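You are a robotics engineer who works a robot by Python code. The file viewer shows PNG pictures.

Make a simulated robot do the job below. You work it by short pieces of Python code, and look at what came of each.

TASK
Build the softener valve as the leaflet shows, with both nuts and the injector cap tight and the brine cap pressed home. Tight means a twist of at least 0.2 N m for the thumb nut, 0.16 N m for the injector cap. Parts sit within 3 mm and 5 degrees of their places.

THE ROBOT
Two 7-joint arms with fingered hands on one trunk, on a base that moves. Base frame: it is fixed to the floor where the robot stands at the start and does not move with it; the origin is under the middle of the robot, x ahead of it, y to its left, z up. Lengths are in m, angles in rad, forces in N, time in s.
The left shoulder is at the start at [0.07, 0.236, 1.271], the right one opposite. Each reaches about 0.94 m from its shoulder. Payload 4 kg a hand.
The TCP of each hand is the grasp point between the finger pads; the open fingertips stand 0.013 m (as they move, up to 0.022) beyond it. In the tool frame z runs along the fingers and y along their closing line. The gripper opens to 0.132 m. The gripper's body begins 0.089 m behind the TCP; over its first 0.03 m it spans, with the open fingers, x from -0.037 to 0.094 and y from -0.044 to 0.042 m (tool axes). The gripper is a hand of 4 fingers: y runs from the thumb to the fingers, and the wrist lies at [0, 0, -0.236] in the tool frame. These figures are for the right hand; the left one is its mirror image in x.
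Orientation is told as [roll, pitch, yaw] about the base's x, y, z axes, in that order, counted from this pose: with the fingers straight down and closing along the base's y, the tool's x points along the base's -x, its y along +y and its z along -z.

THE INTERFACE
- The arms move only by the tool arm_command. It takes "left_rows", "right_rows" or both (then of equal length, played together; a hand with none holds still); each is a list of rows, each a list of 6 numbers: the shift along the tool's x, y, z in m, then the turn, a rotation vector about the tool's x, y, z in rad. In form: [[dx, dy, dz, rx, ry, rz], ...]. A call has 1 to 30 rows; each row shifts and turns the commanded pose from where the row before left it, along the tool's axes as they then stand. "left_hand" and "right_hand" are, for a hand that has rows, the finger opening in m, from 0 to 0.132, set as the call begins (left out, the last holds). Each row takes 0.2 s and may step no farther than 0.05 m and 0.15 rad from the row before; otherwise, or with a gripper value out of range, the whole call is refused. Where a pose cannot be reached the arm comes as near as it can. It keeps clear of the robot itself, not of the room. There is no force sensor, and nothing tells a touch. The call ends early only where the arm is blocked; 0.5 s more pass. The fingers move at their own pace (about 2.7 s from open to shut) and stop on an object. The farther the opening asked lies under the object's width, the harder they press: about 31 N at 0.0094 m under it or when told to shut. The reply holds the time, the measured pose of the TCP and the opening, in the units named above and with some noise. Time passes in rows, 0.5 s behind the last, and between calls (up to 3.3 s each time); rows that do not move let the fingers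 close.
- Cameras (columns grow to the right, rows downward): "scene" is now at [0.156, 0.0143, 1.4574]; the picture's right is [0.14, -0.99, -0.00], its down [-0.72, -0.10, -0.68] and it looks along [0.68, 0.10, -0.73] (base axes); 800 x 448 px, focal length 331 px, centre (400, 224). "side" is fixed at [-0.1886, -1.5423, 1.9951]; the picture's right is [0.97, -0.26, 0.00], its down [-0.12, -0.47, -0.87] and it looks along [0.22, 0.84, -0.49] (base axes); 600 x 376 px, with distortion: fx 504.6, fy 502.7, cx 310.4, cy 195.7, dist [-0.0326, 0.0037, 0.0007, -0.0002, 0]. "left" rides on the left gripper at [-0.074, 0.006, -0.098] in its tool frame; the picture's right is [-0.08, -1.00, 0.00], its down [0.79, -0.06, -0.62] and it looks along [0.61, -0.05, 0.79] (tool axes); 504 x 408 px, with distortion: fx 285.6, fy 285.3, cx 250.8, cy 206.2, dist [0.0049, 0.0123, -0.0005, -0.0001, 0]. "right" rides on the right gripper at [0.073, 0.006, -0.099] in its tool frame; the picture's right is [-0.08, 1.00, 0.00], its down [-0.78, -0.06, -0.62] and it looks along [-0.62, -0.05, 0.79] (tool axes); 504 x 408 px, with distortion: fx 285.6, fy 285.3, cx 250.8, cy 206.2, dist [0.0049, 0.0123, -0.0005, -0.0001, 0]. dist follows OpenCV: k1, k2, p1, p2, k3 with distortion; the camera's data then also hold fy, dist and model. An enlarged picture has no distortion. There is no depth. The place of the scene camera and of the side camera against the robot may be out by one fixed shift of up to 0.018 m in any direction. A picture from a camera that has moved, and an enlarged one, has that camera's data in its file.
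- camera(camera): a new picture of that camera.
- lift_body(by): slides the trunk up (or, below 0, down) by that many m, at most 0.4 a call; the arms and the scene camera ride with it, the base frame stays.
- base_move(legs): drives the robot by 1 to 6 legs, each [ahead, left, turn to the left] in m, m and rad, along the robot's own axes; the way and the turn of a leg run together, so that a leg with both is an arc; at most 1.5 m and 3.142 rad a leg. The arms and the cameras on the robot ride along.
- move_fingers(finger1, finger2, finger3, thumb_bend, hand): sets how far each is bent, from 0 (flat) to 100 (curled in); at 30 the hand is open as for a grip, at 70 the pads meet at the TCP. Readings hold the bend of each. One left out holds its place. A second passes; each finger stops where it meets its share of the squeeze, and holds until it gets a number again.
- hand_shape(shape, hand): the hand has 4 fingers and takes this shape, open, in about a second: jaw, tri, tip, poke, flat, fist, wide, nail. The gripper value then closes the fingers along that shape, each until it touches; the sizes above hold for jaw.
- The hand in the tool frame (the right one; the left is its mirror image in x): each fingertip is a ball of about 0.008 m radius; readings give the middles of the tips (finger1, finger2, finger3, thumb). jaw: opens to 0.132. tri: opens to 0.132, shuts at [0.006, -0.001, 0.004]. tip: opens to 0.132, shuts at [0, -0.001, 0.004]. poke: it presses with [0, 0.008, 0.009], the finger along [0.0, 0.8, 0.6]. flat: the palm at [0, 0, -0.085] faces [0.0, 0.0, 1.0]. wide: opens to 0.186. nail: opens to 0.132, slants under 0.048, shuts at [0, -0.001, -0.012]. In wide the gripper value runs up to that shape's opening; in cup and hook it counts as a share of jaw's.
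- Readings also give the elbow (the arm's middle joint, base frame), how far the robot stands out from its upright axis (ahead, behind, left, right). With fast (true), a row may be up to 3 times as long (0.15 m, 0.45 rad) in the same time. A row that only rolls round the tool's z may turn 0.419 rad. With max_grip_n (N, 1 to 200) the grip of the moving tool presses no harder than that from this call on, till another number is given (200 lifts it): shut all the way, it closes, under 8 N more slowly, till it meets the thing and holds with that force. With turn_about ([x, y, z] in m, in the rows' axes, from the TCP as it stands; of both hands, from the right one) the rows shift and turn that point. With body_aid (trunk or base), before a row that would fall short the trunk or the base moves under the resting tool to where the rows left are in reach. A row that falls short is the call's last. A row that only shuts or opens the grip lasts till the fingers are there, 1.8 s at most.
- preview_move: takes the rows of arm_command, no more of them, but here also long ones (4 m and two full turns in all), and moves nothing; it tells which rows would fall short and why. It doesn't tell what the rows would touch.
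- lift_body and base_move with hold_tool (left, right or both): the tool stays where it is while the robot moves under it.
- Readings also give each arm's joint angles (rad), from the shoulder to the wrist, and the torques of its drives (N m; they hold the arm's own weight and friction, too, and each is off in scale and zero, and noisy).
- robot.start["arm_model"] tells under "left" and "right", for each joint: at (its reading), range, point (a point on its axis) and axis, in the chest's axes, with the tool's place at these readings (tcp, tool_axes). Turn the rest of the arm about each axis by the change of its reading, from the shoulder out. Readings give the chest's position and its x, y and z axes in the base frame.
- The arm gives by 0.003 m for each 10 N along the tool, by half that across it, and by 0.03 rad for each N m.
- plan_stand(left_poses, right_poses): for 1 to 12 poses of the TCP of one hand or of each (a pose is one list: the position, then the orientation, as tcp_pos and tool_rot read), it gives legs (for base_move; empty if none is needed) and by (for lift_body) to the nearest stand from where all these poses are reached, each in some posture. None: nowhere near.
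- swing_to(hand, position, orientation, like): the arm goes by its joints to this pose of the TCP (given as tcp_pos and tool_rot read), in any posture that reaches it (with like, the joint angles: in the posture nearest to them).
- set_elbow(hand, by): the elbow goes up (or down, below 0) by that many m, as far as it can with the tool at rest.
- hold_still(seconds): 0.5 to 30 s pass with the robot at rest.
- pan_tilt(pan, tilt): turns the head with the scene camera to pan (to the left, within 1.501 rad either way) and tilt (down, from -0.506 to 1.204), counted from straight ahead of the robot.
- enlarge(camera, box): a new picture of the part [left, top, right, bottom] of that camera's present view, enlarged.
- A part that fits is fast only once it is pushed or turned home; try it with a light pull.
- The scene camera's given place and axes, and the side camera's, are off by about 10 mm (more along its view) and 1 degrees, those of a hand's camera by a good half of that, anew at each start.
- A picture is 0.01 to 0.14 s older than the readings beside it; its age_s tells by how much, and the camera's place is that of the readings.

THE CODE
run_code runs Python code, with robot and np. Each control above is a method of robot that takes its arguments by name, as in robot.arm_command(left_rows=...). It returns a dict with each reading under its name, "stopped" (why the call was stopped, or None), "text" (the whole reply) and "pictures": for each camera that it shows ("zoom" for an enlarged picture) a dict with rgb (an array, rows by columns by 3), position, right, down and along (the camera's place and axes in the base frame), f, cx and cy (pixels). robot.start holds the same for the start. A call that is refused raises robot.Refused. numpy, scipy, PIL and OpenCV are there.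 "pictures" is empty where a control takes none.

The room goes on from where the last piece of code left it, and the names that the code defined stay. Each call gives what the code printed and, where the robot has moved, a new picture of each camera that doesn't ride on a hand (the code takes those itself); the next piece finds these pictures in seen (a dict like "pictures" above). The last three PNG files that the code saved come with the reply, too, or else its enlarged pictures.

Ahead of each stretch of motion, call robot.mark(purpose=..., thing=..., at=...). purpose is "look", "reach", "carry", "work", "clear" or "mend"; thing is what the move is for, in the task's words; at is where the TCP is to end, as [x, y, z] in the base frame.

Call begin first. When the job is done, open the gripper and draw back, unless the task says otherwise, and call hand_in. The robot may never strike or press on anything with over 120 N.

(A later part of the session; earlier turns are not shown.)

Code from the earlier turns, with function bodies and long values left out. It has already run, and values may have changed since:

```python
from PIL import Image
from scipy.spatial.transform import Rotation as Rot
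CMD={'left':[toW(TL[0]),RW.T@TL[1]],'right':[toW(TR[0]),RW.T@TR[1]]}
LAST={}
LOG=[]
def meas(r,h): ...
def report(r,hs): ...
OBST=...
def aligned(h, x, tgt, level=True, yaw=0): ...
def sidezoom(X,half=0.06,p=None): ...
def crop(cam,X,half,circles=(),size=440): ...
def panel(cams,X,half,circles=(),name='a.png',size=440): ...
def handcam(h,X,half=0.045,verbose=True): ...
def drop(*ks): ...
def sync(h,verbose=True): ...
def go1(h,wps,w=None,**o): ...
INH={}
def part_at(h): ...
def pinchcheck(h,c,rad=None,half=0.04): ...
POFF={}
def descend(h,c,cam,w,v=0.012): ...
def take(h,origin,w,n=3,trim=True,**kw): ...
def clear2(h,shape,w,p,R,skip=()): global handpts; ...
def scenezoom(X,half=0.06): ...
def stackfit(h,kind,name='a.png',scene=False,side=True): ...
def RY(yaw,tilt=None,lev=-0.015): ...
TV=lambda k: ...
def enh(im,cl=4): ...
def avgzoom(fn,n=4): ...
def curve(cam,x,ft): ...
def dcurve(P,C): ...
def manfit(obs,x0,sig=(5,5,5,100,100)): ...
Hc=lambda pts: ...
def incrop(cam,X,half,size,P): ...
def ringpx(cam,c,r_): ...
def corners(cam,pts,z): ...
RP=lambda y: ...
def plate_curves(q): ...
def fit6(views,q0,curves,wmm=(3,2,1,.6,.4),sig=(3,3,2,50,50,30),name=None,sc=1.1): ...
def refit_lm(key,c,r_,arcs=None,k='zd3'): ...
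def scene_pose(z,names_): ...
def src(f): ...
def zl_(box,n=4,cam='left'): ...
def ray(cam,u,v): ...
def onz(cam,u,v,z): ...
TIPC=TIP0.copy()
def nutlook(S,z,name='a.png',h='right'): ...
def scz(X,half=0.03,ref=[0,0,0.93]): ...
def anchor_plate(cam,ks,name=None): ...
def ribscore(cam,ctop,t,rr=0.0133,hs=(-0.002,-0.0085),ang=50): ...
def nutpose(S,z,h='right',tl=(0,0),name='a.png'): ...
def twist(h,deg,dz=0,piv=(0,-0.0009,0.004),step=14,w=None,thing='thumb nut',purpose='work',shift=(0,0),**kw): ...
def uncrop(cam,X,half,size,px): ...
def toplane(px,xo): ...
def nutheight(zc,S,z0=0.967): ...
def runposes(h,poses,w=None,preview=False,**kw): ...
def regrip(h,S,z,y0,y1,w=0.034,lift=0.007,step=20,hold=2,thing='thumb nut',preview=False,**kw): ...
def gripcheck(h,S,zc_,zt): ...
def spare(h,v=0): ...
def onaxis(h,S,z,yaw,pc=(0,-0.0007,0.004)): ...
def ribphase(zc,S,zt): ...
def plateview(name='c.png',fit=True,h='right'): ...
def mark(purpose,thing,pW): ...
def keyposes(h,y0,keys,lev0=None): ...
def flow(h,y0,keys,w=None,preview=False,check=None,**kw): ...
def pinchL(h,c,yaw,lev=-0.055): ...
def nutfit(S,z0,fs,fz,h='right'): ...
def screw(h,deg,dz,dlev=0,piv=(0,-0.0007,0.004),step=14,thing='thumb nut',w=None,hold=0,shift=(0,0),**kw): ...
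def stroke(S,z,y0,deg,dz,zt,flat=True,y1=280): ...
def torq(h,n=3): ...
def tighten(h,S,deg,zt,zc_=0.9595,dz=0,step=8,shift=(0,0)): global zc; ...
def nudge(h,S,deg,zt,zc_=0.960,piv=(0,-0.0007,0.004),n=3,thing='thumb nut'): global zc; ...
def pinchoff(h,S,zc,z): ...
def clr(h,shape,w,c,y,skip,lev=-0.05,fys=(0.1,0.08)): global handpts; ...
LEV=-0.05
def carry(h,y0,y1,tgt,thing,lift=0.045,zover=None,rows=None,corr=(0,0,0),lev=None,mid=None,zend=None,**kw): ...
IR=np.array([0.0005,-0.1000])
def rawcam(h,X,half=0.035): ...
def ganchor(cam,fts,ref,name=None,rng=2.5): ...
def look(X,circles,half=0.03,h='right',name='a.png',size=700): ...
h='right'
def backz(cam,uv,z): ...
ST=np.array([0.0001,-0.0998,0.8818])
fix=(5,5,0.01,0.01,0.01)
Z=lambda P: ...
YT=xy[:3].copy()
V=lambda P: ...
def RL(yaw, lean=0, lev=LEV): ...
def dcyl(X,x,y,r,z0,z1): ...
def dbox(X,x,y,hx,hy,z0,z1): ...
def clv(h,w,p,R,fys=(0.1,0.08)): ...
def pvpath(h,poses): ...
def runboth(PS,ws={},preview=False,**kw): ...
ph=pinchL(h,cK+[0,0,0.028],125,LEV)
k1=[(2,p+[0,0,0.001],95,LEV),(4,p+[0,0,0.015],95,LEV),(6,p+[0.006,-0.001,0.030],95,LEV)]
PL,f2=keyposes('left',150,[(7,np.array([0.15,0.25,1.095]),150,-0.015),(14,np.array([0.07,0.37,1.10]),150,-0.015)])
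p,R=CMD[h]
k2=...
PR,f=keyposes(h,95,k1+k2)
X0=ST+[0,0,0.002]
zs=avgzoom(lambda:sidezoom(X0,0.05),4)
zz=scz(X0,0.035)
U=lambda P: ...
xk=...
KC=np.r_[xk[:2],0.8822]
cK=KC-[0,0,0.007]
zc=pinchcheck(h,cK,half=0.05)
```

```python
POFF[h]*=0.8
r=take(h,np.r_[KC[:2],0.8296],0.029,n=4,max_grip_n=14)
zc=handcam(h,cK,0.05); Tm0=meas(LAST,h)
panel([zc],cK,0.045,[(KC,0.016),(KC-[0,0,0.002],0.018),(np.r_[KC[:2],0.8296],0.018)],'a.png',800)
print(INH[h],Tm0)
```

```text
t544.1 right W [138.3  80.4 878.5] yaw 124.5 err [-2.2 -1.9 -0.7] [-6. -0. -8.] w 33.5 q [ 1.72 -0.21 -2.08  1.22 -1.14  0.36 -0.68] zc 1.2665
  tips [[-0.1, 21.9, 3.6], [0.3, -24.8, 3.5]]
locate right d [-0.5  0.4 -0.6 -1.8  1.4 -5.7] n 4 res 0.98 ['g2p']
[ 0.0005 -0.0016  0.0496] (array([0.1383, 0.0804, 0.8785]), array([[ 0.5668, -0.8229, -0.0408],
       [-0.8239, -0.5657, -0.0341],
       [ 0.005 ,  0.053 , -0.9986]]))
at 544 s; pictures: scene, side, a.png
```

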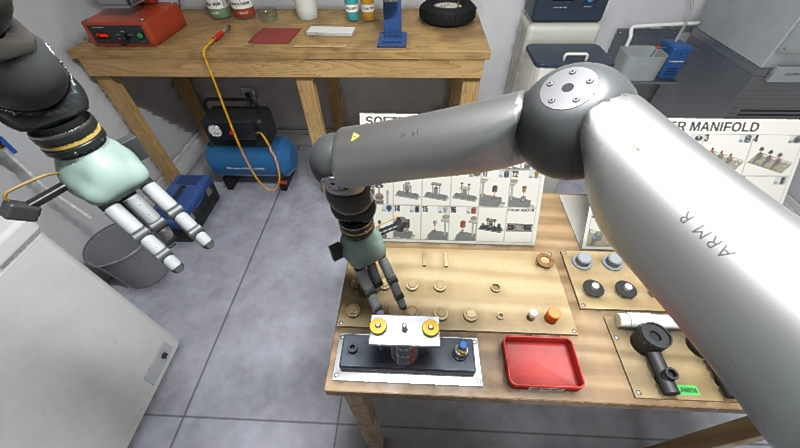

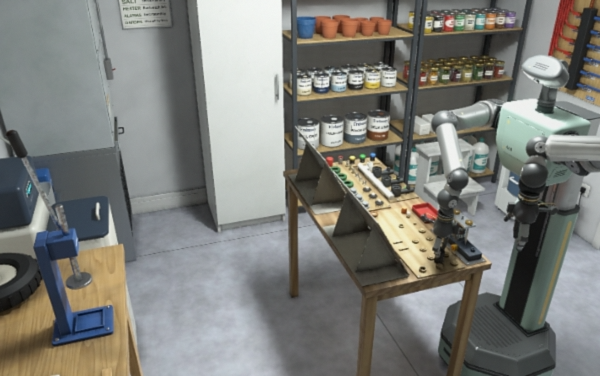

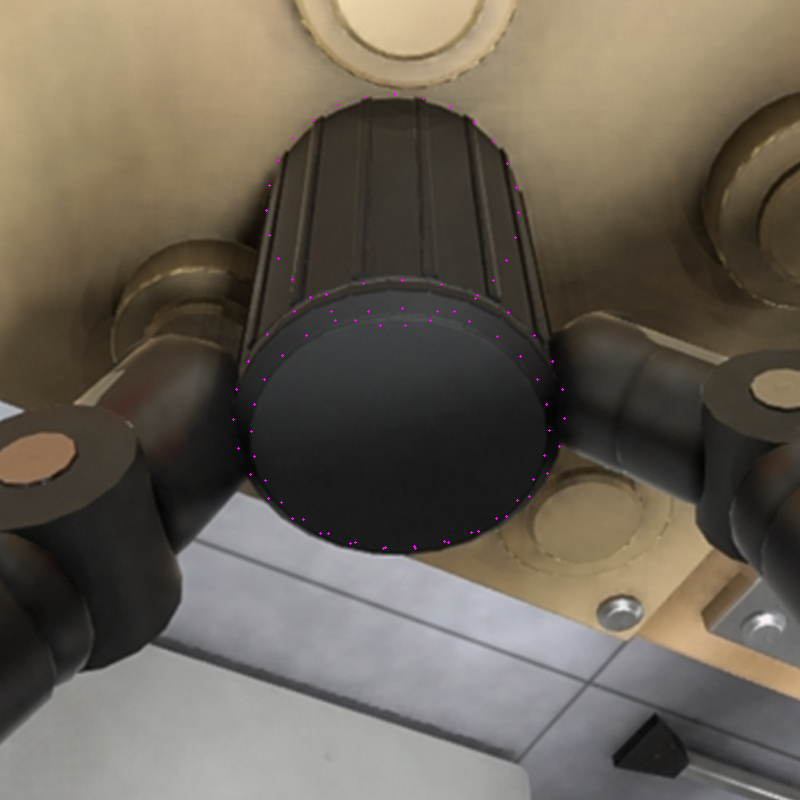

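```python
zK0=zc; drop('bcap')
p,R=CMD[h]
off=np.r_[KC[:2],0.8296]-Tm0[0]; print(off)
pe=np.r_[IR,0.910]-off+np.array([0.0025,0.0002,-0.001])
print(pe,[clv(h,0.034,np.r_[pe[:2],z],RY(125,lev=LEV)) for z in (0.96,0.95,0.94,0.93,0.92,0.91,0.905)])
keys=[(2,p+[0,0,0.008],125,LEV),(5,p+[0.006,-0.006,0.045],125,LEV),(10,np.array([0.153,-0.02,0.955]),125,LEV),(14,np.array([0.10,-0.104,0.972]),125,LEV),(18,np.r_[pe[:2]+[0.006,-0.002],0.970],125,LEV),(21,pe,125,LEV)]
PR,f=keyposes(h,125,keys); print([clv(h,0.034,P,Q) for P,Q in PR])
mark('carry','injector cap',pe-[0,0,0.047])
r=runposes(h,PR)
X0=np.r_[IR,0.905]
zc=avgzoom(lambda:rawcam(h,np.r_[IR,0.91],0.055),2); zs=avgzoom(lambda:sidezoom(X0,0.05),6)
Image.fromarray(crop(dict(zc,rgb=enh(zc['rgb'])),np.r_[IR,0.91],0.05,[],1100)).save('a.png'); Image.fromarray(crop(zs,X0,0.055,[],1000)).save('b.png')
```

```text
[ 0.0018  0.001  -0.0489]
[ 0.0012 -0.1008  0.9579] [(20, 'plate'), (17, 'plate'), (14, 'plate'), (12, 'plate'), (12, 'plate'), (12, 'plate'), (12, 'plate')]
max step [0.031 0.   ]
[(33, 'tube'), (30, 'plate'), (26, 'plate'), (20, 'plate'), (19, 'plate'), (20, 'plate'), (22, 'plate'), (25, 'plate'), (28, 'plate'), (31, 'plate'), (39, 'plate'), (48, 'plate'), (63, 'plate'), (70, 'nutR'), (64, 'plate'), (48, 'plate'), (31, 'plate'), (27, 'plate'), (24, 'plate'), (21, 'plate'), (19, 'plate')]
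t548.7 right W [  -1.8 -100.9  957.4] yaw 124.5 err [-3.1 -0.  -0.5] [-6. -0. -8.] w 31.1 q [ 1.95  0.39 -1.96  2.25 -1.19  0.18 -0.31] zc 1.265
   [26.0, 62.0, 27.0, 60.0] [[22.7, 77.9, 4.3], [-0.2, 22.1, 5.3], [-23.0, 77.2, 3.3], [0.5, -26.0, 3.0]] [15.78, 1.1, 7.26, -0.6, -0.11, 0.07, 0.29]
at 549 s; pictures: scene, side, a.png, b.png
```

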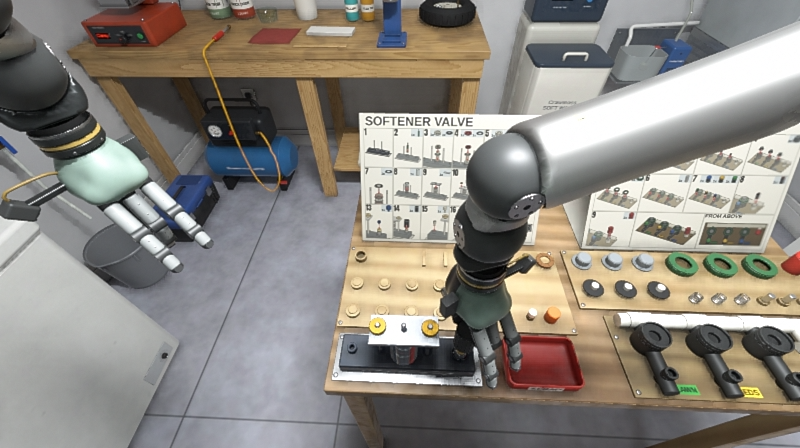

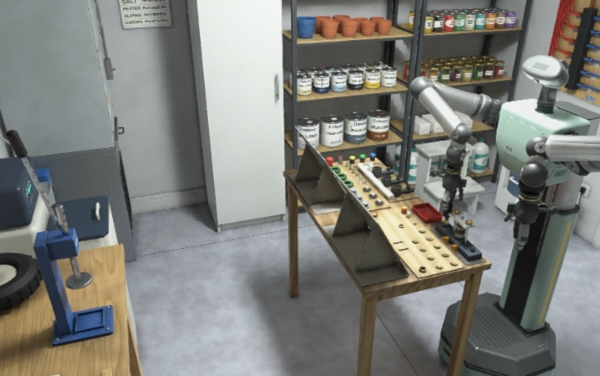

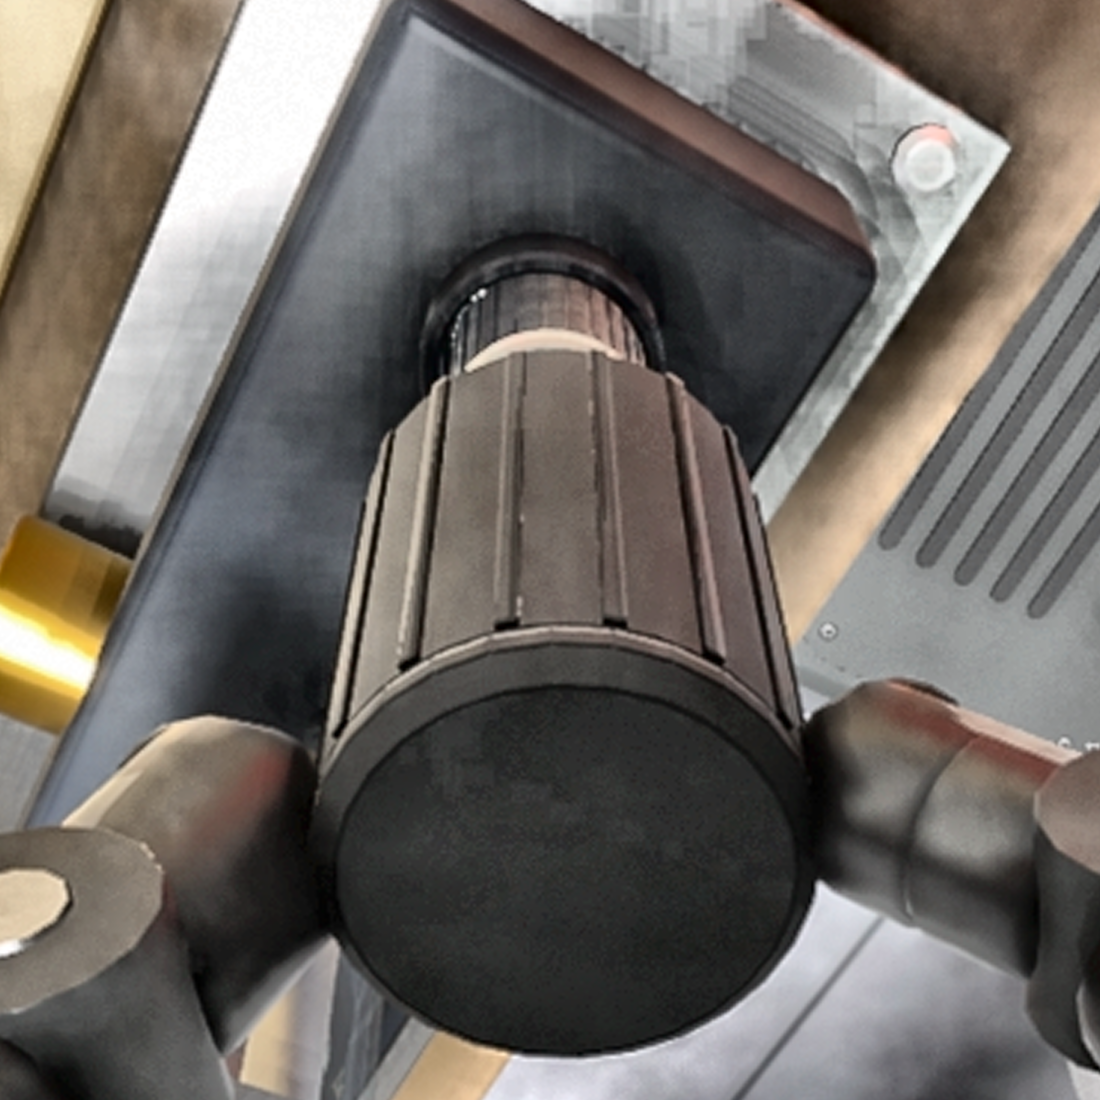

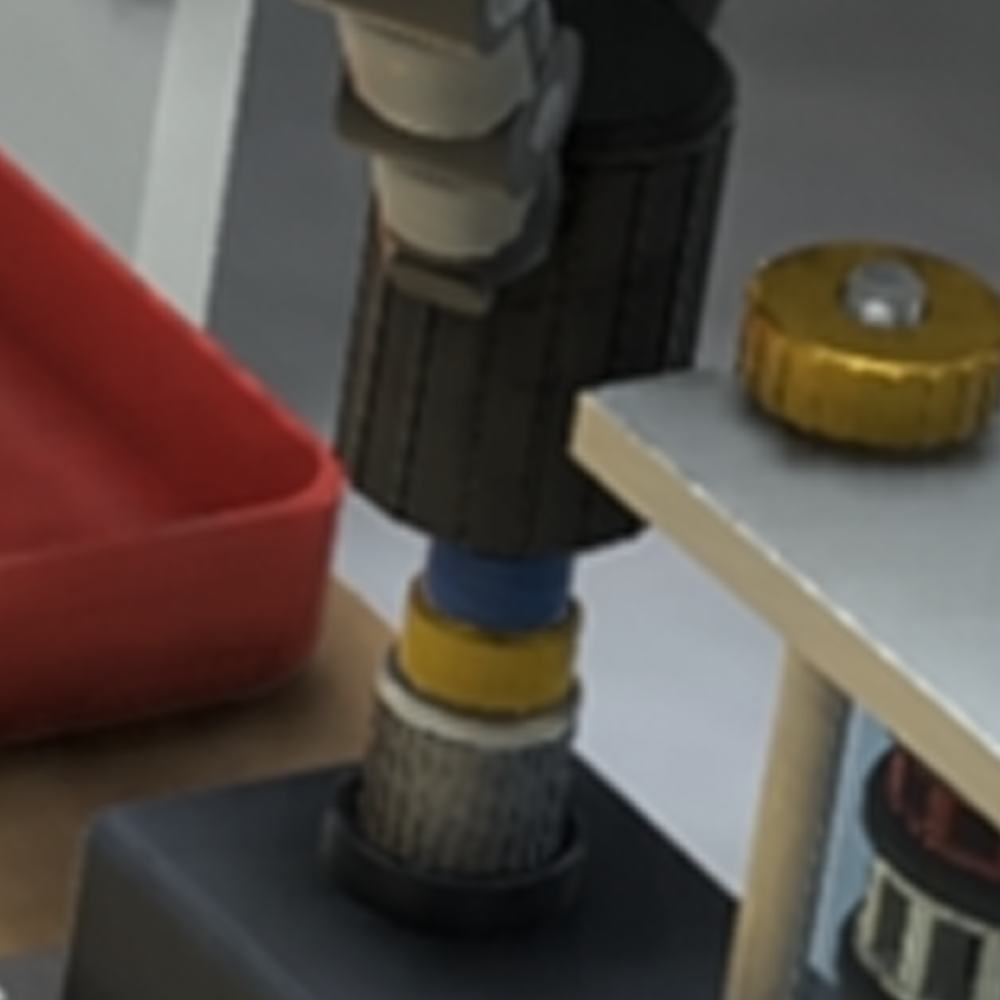

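```python
U=lambda P:uncrop(zc,np.r_[IR,0.91],0.05,1100,P); V=lambda P:uncrop(zs,X0,0.055,1000,P)
RT=np.r_[IR,0.863]
xr=manfit([(zc,('c',-0.0057,0.0139,None),U([(545,232),(480,247),(435,295),(610,247),(650,290)])),(zc,('c',-0.0006,0.0139,None),U([(420,350),(665,350)])),(zc,('c',0,0.0115,None),U([(545,272),(490,285),(600,285)]))],[*RT,0,0],sig=fix)
za=dict(zc); za['position']=zc['position']-(xr[:3]-RT)
xq=manfit([(za,('c',-0.002,0.0111,None),U([(547,327),(500,338),(465,365),(600,340),(620,358)]))],[*ST,0,0],sig=fix)
xs=manfit([(zs,('c',-0.003,0.0141,None),V([(322,840),(588,860)])),(zs,('c',-0.0057,0.0139,None),V([(460,930)]))],[*RT,0,0],sig=fix)
zb=dict(zs); zb['position']=zs['position']-(xs[:3]-RT)
xq=manfit([(zb,('c',-0.0005,0.0111,None),V([(378,675),(580,700)])),(zb,('c',-0.002,0.0111,None),V([(480,750)]))],[*ST,0,0],sig=fix)
oH=[(za,('c',0,0.0178,None),U([(553,349),(470,371),(410,412),(640,366),(700,402)])),
 (za,('c',0.0526,0.016,None),U([(565,686),(337,870),(798,870),(410,735),(720,735)])),
 (za,('c',0.0508,0.0178,None),U([(560,644),(440,672),(680,668),(570,1055),(440,1025),(720,1012)]))]
oS=[(zb,('c',0,0.0178,None),V([(335,470),(430,535),(520,555),(600,547),(640,530)])),
 (zb,('c',0.0508,0.0178,None),V([(735,95),(660,138),(590,145)]))]
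x=manfit(oH+oS,[*IR,0.909,0,0])
x1=manfit(oH,[*IR,0.909,0,0],sig=(5,5,1,100,100))
x2=manfit(oS,[*IR,0.909,0,0],sig=(5,5,1,100,100))
panel([dict(za,rgb=enh(za['rgb'])),zb],np.r_[IR,0.90],0.05,[(RT,0.0139),(RT-[0,0,0.0057],0.0139),(x[:3],0.0178,np.r_[x[3:],1]/np.linalg.norm(np.r_[x[3:],1]))],'a.png',800)
```

```text
manfit [ -0.4 -98.6 863.   -0.    0. ] [[-0.1, 0.0, -0.0, 0.3, 0.1], [0.1, -0.3], [-0.2, -0.1, 0.1]]
manfit [   0.5 -100.2  881.8    0.    -0. ] [[0.1, -0.0, -0.1, 0.1, -0.2]]
manfit [  -0.7 -100.1  863.     0.    -0. ] [[0.4, 0.4], [-0.1]]
manfit [  1.2 -99.1 881.8  -0.    0. ] [[-0.2, -0.2], [0.0]]
manfit [   0.6 -101.9  907.9    0.7   11.1] [[-0.0, -0.3, -0.1, -0.0, 0.2], [-0.2, -0.2, -0.1, -0.1, -0.5], [0.1, 0.1, -0.2, -0.1, -0.5, -0.1], [0.7, 0.2, 0.3, 0.1, -0.0], [-0.0, -1.2, -0.9]]
manfit [   0.2 -101.9  907.3    5.6   17. ] [[0.0, -0.1, 0.2, -0.1, 0.1], [-0.1, -0.1, 0.0, -0.0, -0.3], [0.2, 0.1, -0.0, 0.0, -0.3, -0.0]]
manfit [  3.  -99.6 908.9 -31.6 -19.3] [[-0.0, 0.0, 0.3, -0.0, -0.1], [0.1, -0.3, 0.1]]
at 549 s; pictures: a.png
```

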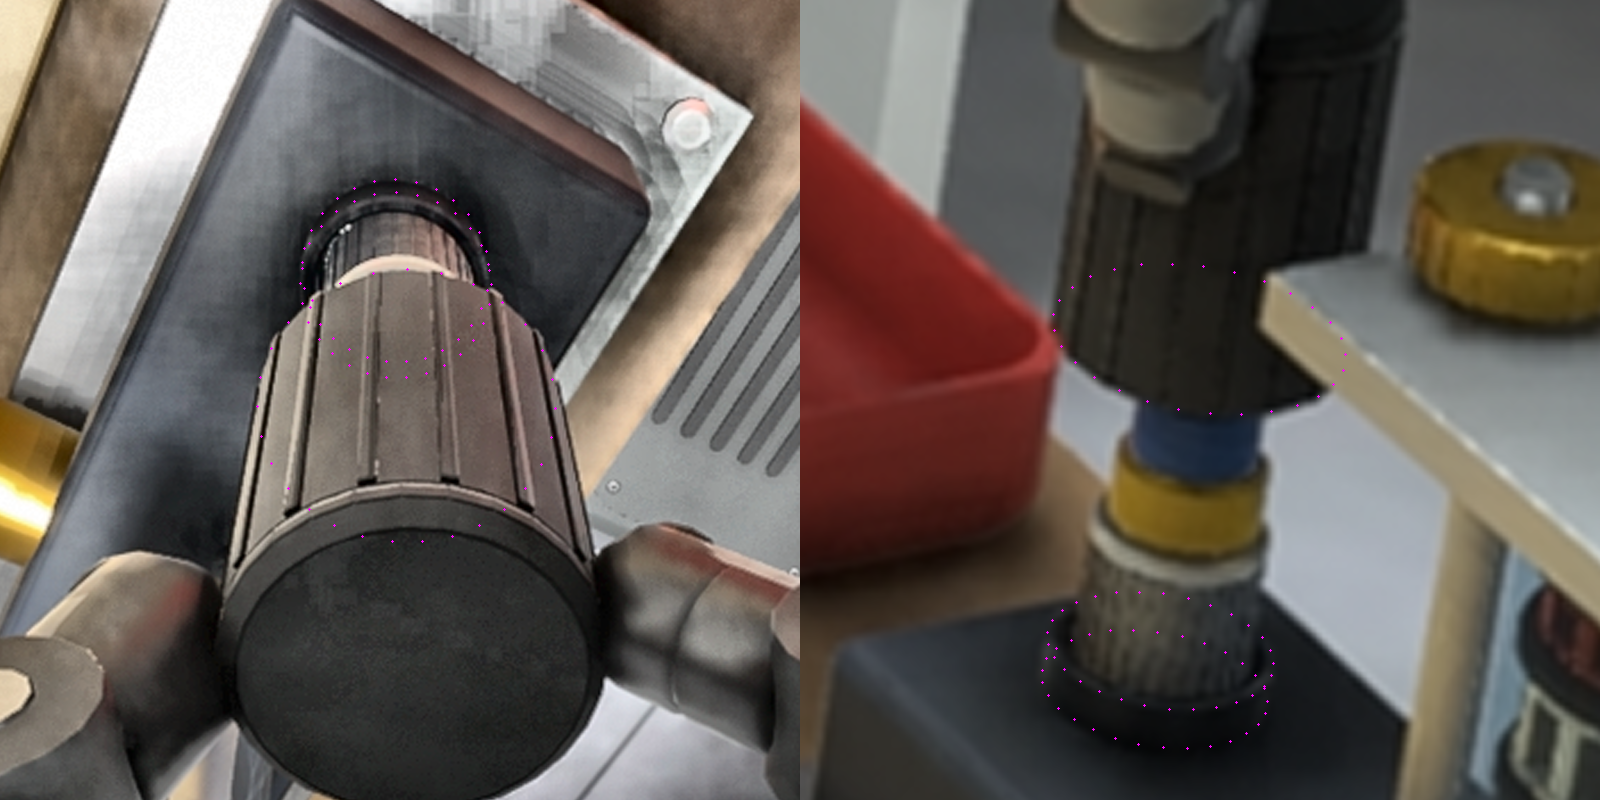

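```python
x=np.array([0.0006,-0.1018,0.9079,0.001,0.010])
a1=aligned(h,x,[IR[0]-0.0003,IR[1],0.904]); a2=aligned(h,x,[IR[0]-0.0003,IR[1],0.874])
r=go1(h,[(*a1,0.0005),a2],v=0.014)
print(r['right_fingertips'],r['right_joint torques'])
X0=np.r_[IR,0.875]; X1=np.r_[IR,0.887]
zc=avgzoom(lambda:rawcam(h,X1,0.045),2); zs=avgzoom(lambda:sidezoom(X0,0.05),6)
Image.fromarray(crop(dict(zc,rgb=enh(zc['rgb'])),X1,0.042,[],1100)).save('a.png'); Image.fromarray(crop(dict(zs,rgb=enh(zs['rgb'])),X0,0.03,[],1000)).save('b.png')
```

```text
t550.0 right W [  -1.5 -100.8  922.2] yaw 124.5 err [-2.3 -1.2 -1.8] [-5.  2. -8.] w 31.1 q [ 1.87  0.38 -2.    2.22 -1.16  0.09 -0.34] zc 1.265
[[0.0227, 0.0779, 0.0043], [-0.0002, 0.0221, 0.0053], [-0.023, 0.0772, 0.0033], [0.0005, -0.026, 0.003]] [16.52, 1.19, 7.35, 0.04, -0.02, 0.05, 0.24]
at 550 s; pictures: scene, side, a.png, b.png
```

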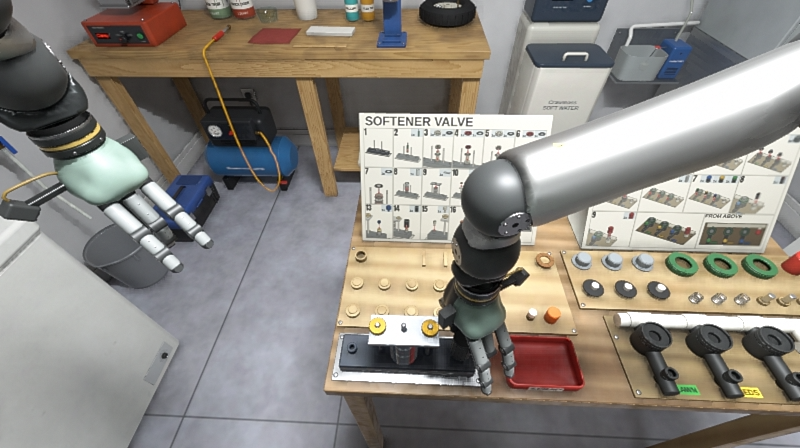

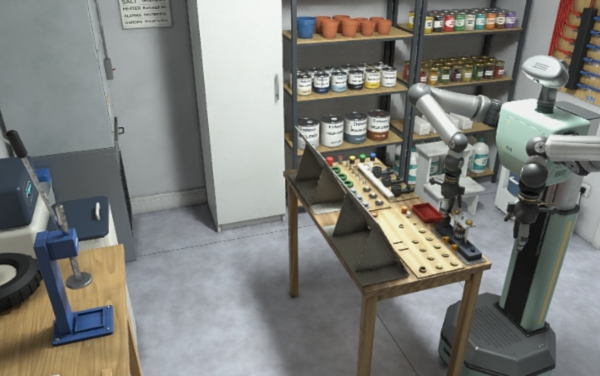

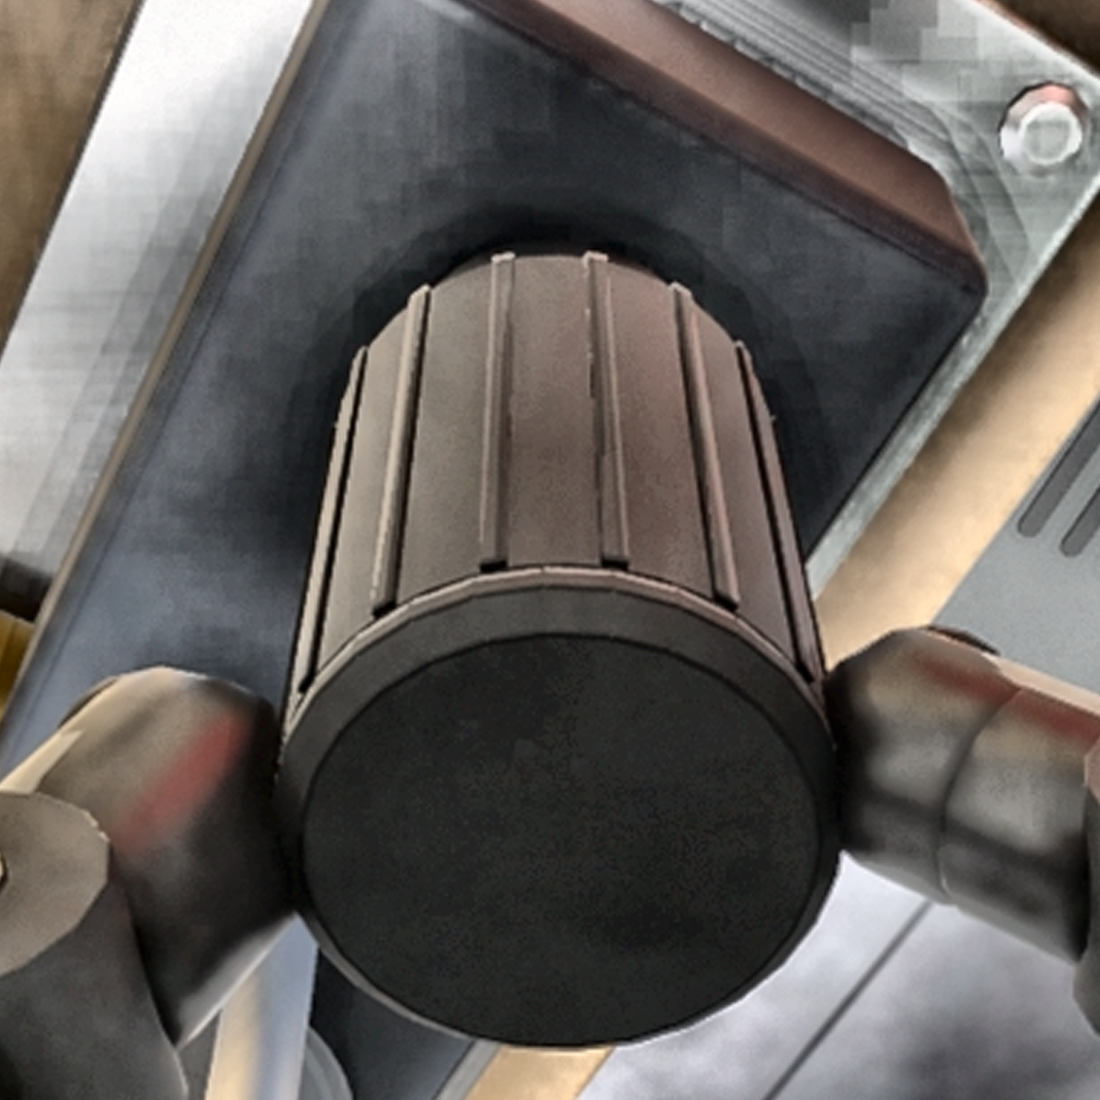

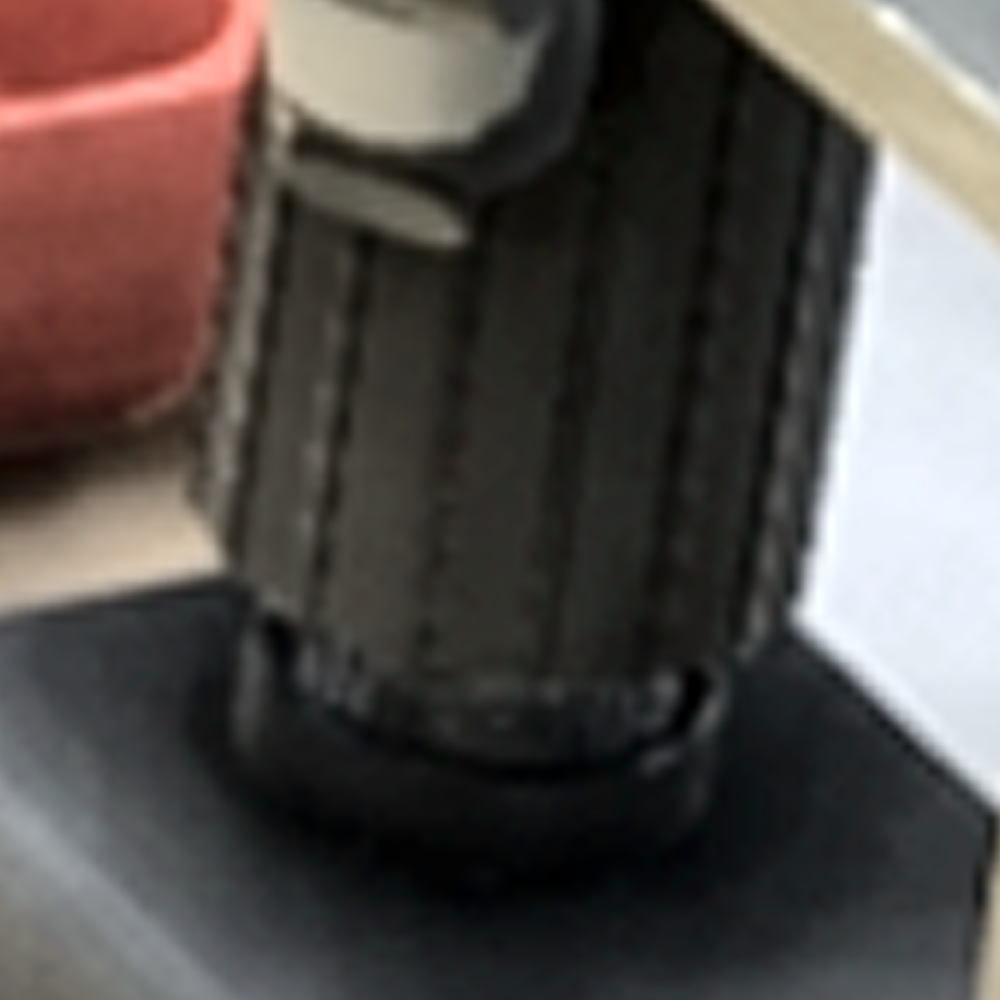

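```python
zaP=za; UP=lambda P:uncrop(zaP,np.r_[IR,0.91]+(zaP['position']-zPraw),0.05,1100,P)
zPraw=zaP['position']+(xr[:3]-RT)
refs=[(backz(zaP,UP(q),z)) for q,z in (((927,160),0.8278),((866,268),0.8573))]; print(np.round(np.array(refs)*1000,1))
U=lambda P:uncrop(zc,X1,0.042,1100,P); V=lambda P:uncrop(zs,X0,0.03,1000,P)
now=[(backz(zc,U(q),z)) for q,z in (((1048,135),0.8278),((976,291),0.8573))]; print(np.round((np.array(now)-refs)*1000,1))
xr2=manfit([(zc,('c',-0.0057,0.0139,None),U([(545,237),(500,245),(455,272),(620,250),(655,272)]))],[*RT,0,0],sig=fix); print((xr2[:3]-RT)*1000)
d=(np.array(now)-refs).mean(0)*0.6+0.4*(xr2[:3]-RT)
za=dict(zc); za['position']=zc['position']-d
xs=manfit([(zs,('c',-0.003,0.0141,None),V([(232,715),(722,740)])),(zs,('c',-0.0004,0.0118,None),V([(500,775),(400,755),(300,700),(620,765),(700,710)]))],[*RT,0,0],sig=fix)
zb=dict(zs); zb['position']=zs['position']-(xs[:3]-RT)
oH=[(za,('c',0,0.0178,None),U([(550,255),(460,275),(390,322),(640,272),(715,318)])),
 (za,('c',0.0526,0.016,None),U([(560,634),(302,840),(820,840),(400,680),(730,688)])),
 (za,('c',0.0508,0.0178,None),U([(555,587),(420,618),(690,615),(570,1050),(420,1018),(740,1000)]))]
oS=[(zb,('c',0,0.018,None),V([(188,495),(235,578),(310,630),(420,672),(550,680),(650,675),(740,650),(800,590)])),
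 (zb,('c',0.028,0.018,None),V([(875,160)]))]
x=manfit(oH+oS,[*IR,0.873,0,0])
x1=manfit(oH,[*IR,0.873,0,0],sig=(5,5,1,100,100))
x2=manfit(oS,[*IR,0.873,0,0],sig=(5,5,1,10,10))
```

```text
[[ -35.1 -134.9  827.8]
 [ -26.5 -126.   857.3]]
[[-1.6  0.6  0. ]
 [-1.6  0.7  0. ]]
manfit [ -0.7 -99.8 863.    0.   -0. ] [[0.0, 0.1, -0.1, 0.0, -0.1]]
[-1.1523  0.1594 -0.    ]
manfit [ -0.3 -99.9 863.    0.   -0. ] [[0.8, 0.1], [-0.2, -0.1, 0.3, -0.1, 0.9]]
manfit [   0.9 -100.8  872.9   12.3    7.2] [[0.1, 0.1, 0.3, -0.1, -0.0], [-0.0, -0.1, -0.1, -0.1, -0.3], [0.2, 0.1, -0.0, -0.0, -0.2, 0.0], [-0.0, -0.1, 0.0, 0.2, -0.4, -0.2, 0.1, 0.2], [0.6]]
manfit [   1.1 -100.7  872.7    8.5    7.5] [[0.0, -0.0, 0.1, -0.1, 0.0], [-0.0, -0.1, -0.1, -0.1, -0.3], [0.3, 0.1, -0.0, 0.1, -0.2, 0.1]]
manfit [   1.1 -100.4  873.1   -0.7    0.1] [[0.0, 0.1, 0.2, 0.3, -0.3, -0.2, -0.0, 0.0], [0.4]]
at 550 s; pictures: none, as the robot has not moved
```

```python
x=np.array([0.001,-0.1007,0.8729,0.008,0.006])
a1=aligned(h,x,[IR[0],IR[1],0.870]); a2=aligned(h,x,[IR[0],IR[1],0.8615])
r=go1(h,[(*a1,0.0003),a2],v=0.008)
print(r['right_fingertips'],r['right_joint torques'])
def capview(name='a.png'):
    X0=np.r_[IR,0.872]; X1=np.r_[IR,0.880]
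    zc=avgzoom(lambda:rawcam(h,X1,0.05),2); zs=avgzoom(lambda:sidezoom(X0,0.05),6)
    Image.fromarray(np.concatenate([crop(dict(zc,rgb=enh(zc['rgb'])),X1,0.045,[],750),crop(dict(zs,rgb=enh(zs['rgb'])),X0,0.03,[(np.r_[IR[0]-0.0008,IR[1],z],0.018) for z in (0.8573,)]+[(np.r_[IR[0]-0.0008,IR[1],0.863],0.018)],750)],1)).save(name); return zc,zs
zc,zs=capview()
```

```text
t551.1 right W [  -1.4 -101.2  913.9] yaw 124.6 err [-1.3 -2.   1.3] [-2.  3. -7.] w 31.7 q [ 1.85  0.38 -2.02  2.22 -1.15  0.04 -0.35] zc 1.2651
[[0.0227, 0.0779, 0.0043], [-0.0002, 0.0221, 0.0053], [-0.023, 0.0772, 0.0033], [0.0005, -0.026, 0.003]] [14.89, 0.3, 6.81, 0.41, -0.11, 0.57, 0.18]
at 551 s; pictures: scene, side, a.png
```

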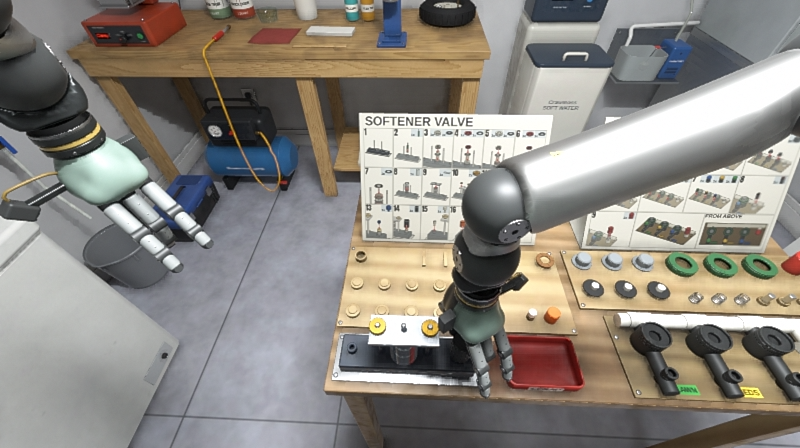

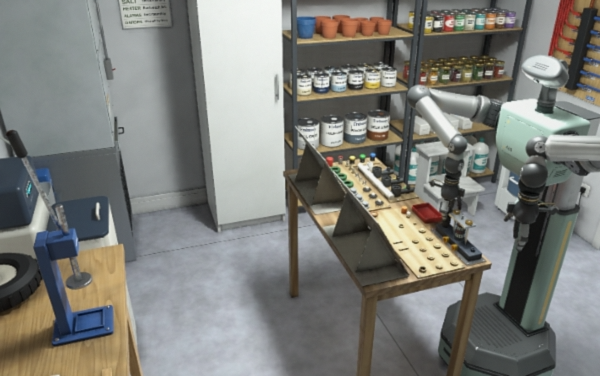

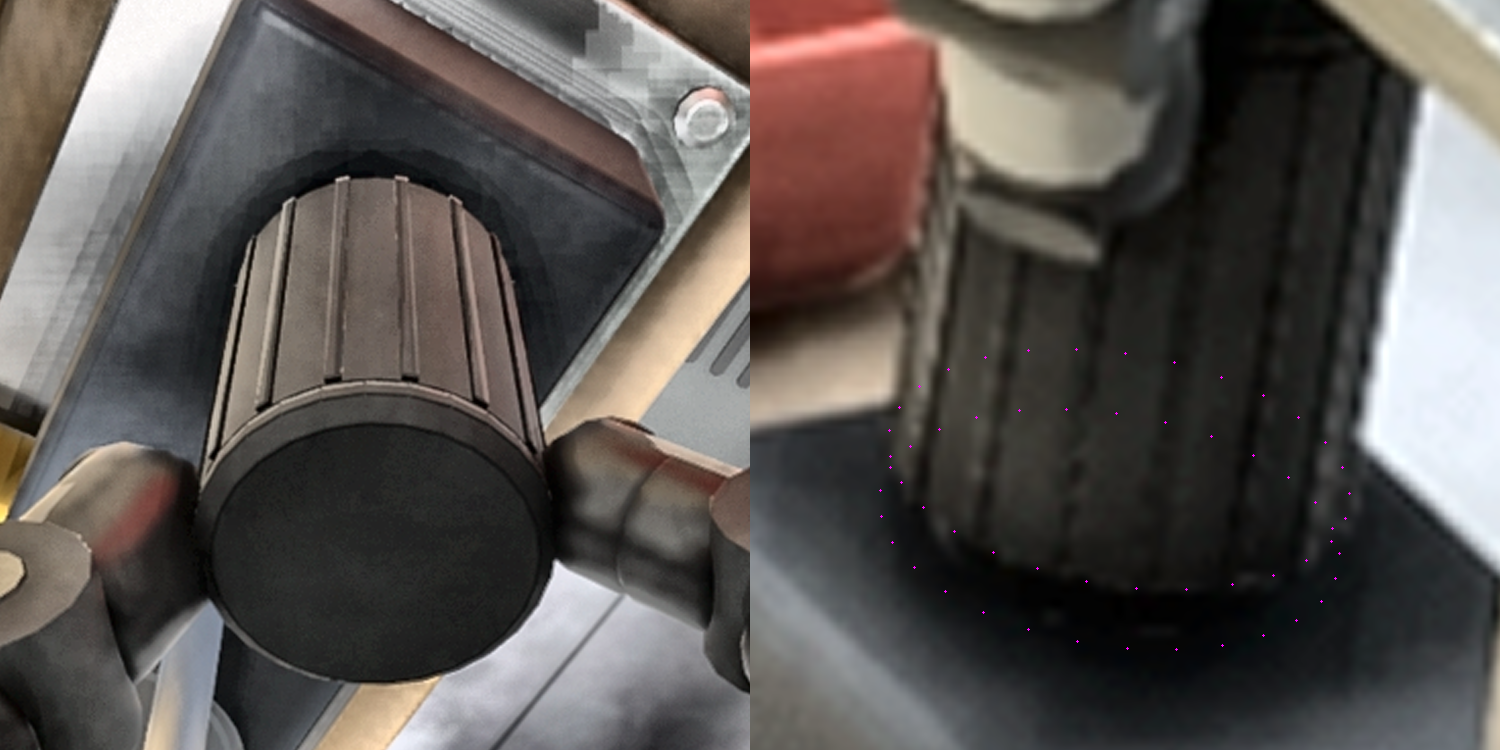

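```python
X1=np.r_[IR,0.880]
zc=avgzoom(lambda:rawcam(h,X1,0.05),3)
Image.fromarray(crop(dict(zc,rgb=enh(zc['rgb'])),X1,0.045,[],1200)).save('a.png')
X0=np.r_[IR,0.868]
zs=avgzoom(lambda:sidezoom(X0,0.05),10)
c=crop(zs,X0,0.03,[],1000).astype(float); c=np.clip((c/90)**0.8*255,0,255).astype(np.uint8); Image.fromarray(c).save('b.png')
```

```text
at 551 s; pictures: a.png, b.png
```

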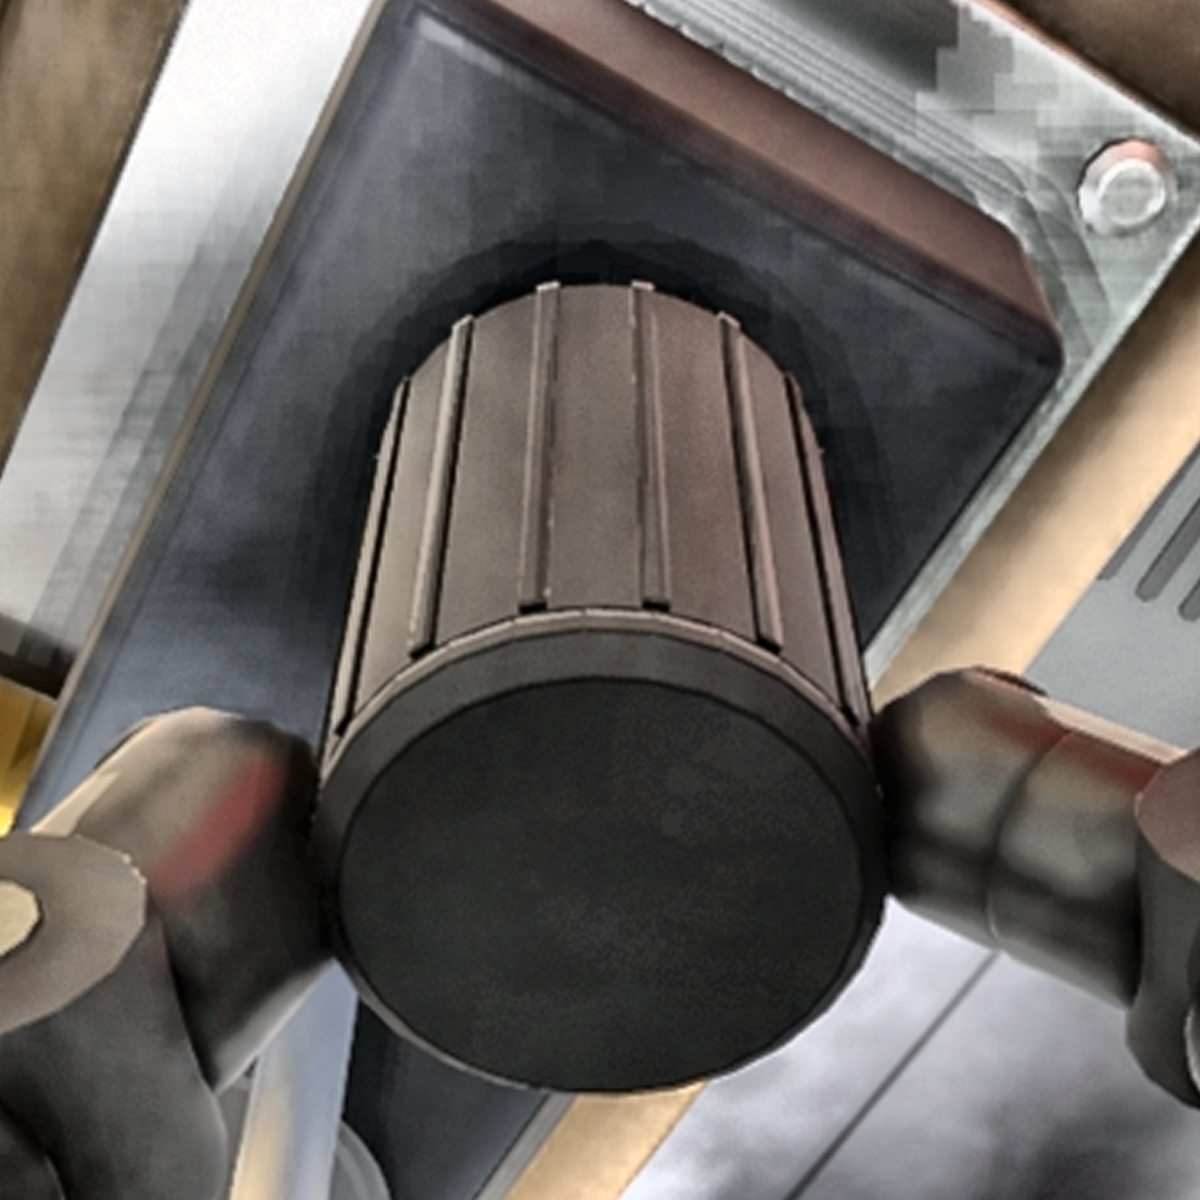

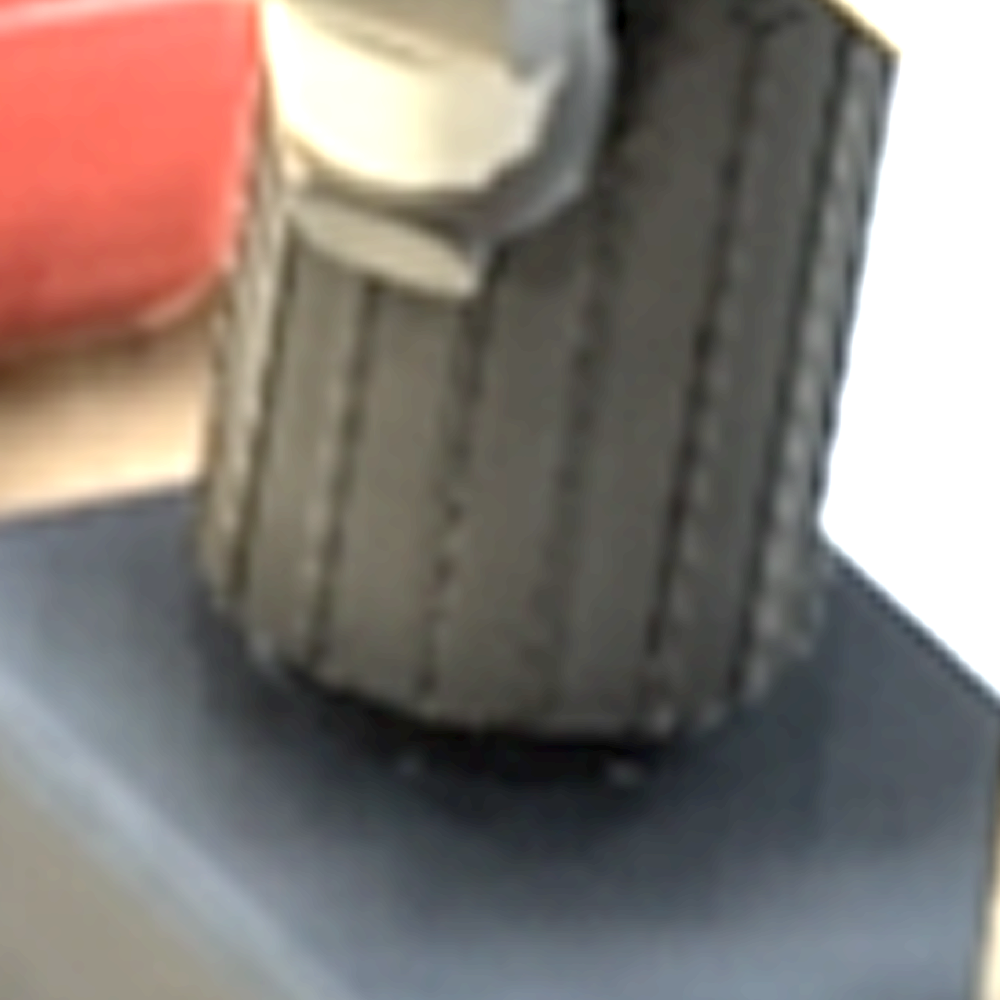

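```python
U=lambda P:uncrop(zc,X1,0.045,1200,P); V=lambda P:uncrop(zs,X0,0.03,1000,P)
now=[(backz(zc,U(q),z)) for q,z in (((1130,192),0.8278),((1052,362),0.8573))]; print(np.round((np.array(now)-refs)*1000,1))
d=(np.array(now)-refs).mean(0)+[0.0002,-0.0002,0]
za=dict(zc); za['position']=zc['position']-d
zb=dict(zs); zb['position']=zs['position']-(xs[:3]-RT)
oH=[(za,('c',0,0.0178,None),U([(595,285),(505,303),(432,352),(685,300),(760,345)])),
 (za,('c',0.0526,0.016,None),U([(600,677),(341,885),(861,882),(440,722),(770,730)])),
 (za,('c',0.0508,0.0178,None),U([(595,631),(455,663),(735,660),(610,1093),(455,1055),(780,1043)]))]
oS=[(zb,('c',0,0.018,None),V([(198,555),(250,650),(320,682),(425,720),(550,736),(650,738),(760,695),(820,605)])),
 (zb,('c',0.038,0.018,None),V([(896,62)]))]
x=manfit(oH+oS,[*IR,0.863,0,0])
x1=manfit(oH,[*IR,0.863,0,0],sig=(5,5,1,100,100))
x2=manfit(oS,[*IR,0.863,0,0],sig=(5,5,1,10,10))
```

```text
[[-1.2 -0.1  0. ]
 [-1.1  0.2  0. ]]
manfit [  0.7 -99.9 862.8   4.6  18.1] [[0.2, 0.4, 0.6, 0.1, 0.1], [0.0, 0.0, 0.0, -0.1, -0.2], [0.2, 0.1, 0.1, 0.5, 0.1, 0.3], [-0.3, 0.6, -0.1, -0.1, -0.2, 0.3, 0.1, 0.8], [-0.0]]
manfit [   1.3 -100.2  863.6   -1.4   16. ] [[-0.1, 0.0, 0.2, -0.0, 0.1], [0.0, -0.1, -0.1, -0.1, -0.2], [0.2, 0.1, 0.0, 0.3, -0.2, 0.2]]
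manfit [  0.8 -99.  863.    5.3  -3.3] [[0.0, 0.6, -0.0, -0.1, -0.2, 0.2, -0.1, 0.4], [-0.0]]
at 551 s; pictures: none, as the robot has not moved
```

```python
print([(y,clv(h,0.034,np.r_[IR,0.909]-RY(y,lev=LEV)@TIPC,RY(y,lev=LEV))) for y in (55,58,60,62,65)])
r=screw(h,-63,0.0,piv=(0.0002,-0.0018,0.0043),step=13,thing='injector cap')
zc,zs=capview()
```

```text
[(55, (4, 'plate')), (58, (7, 'plate')), (60, (8, 'plate')), (62, (10, 'plate')), (65, (12, 'plate'))]
t552.7 right W [ -2.6 -98.3 913.4] yaw 61.5 err [-2.6 -0.9  0.8] [-3.  0. -9.] w 32.0 q [ 1.79  0.42 -1.95  2.23 -1.2   0.01  0.74] zc 1.2648
   [26.0, 62.0, 27.0, 60.0] [[22.7, 77.9, 4.3], [0.4, 20.9, 3.6], [-23.0, 77.2, 3.3], [0.5, -26.0, 3.0]] [16.44, 0.93, 9.0, -0.06, 0.6, -0.14, 0.25]
at 553 s; pictures: scene, side, a.png
```

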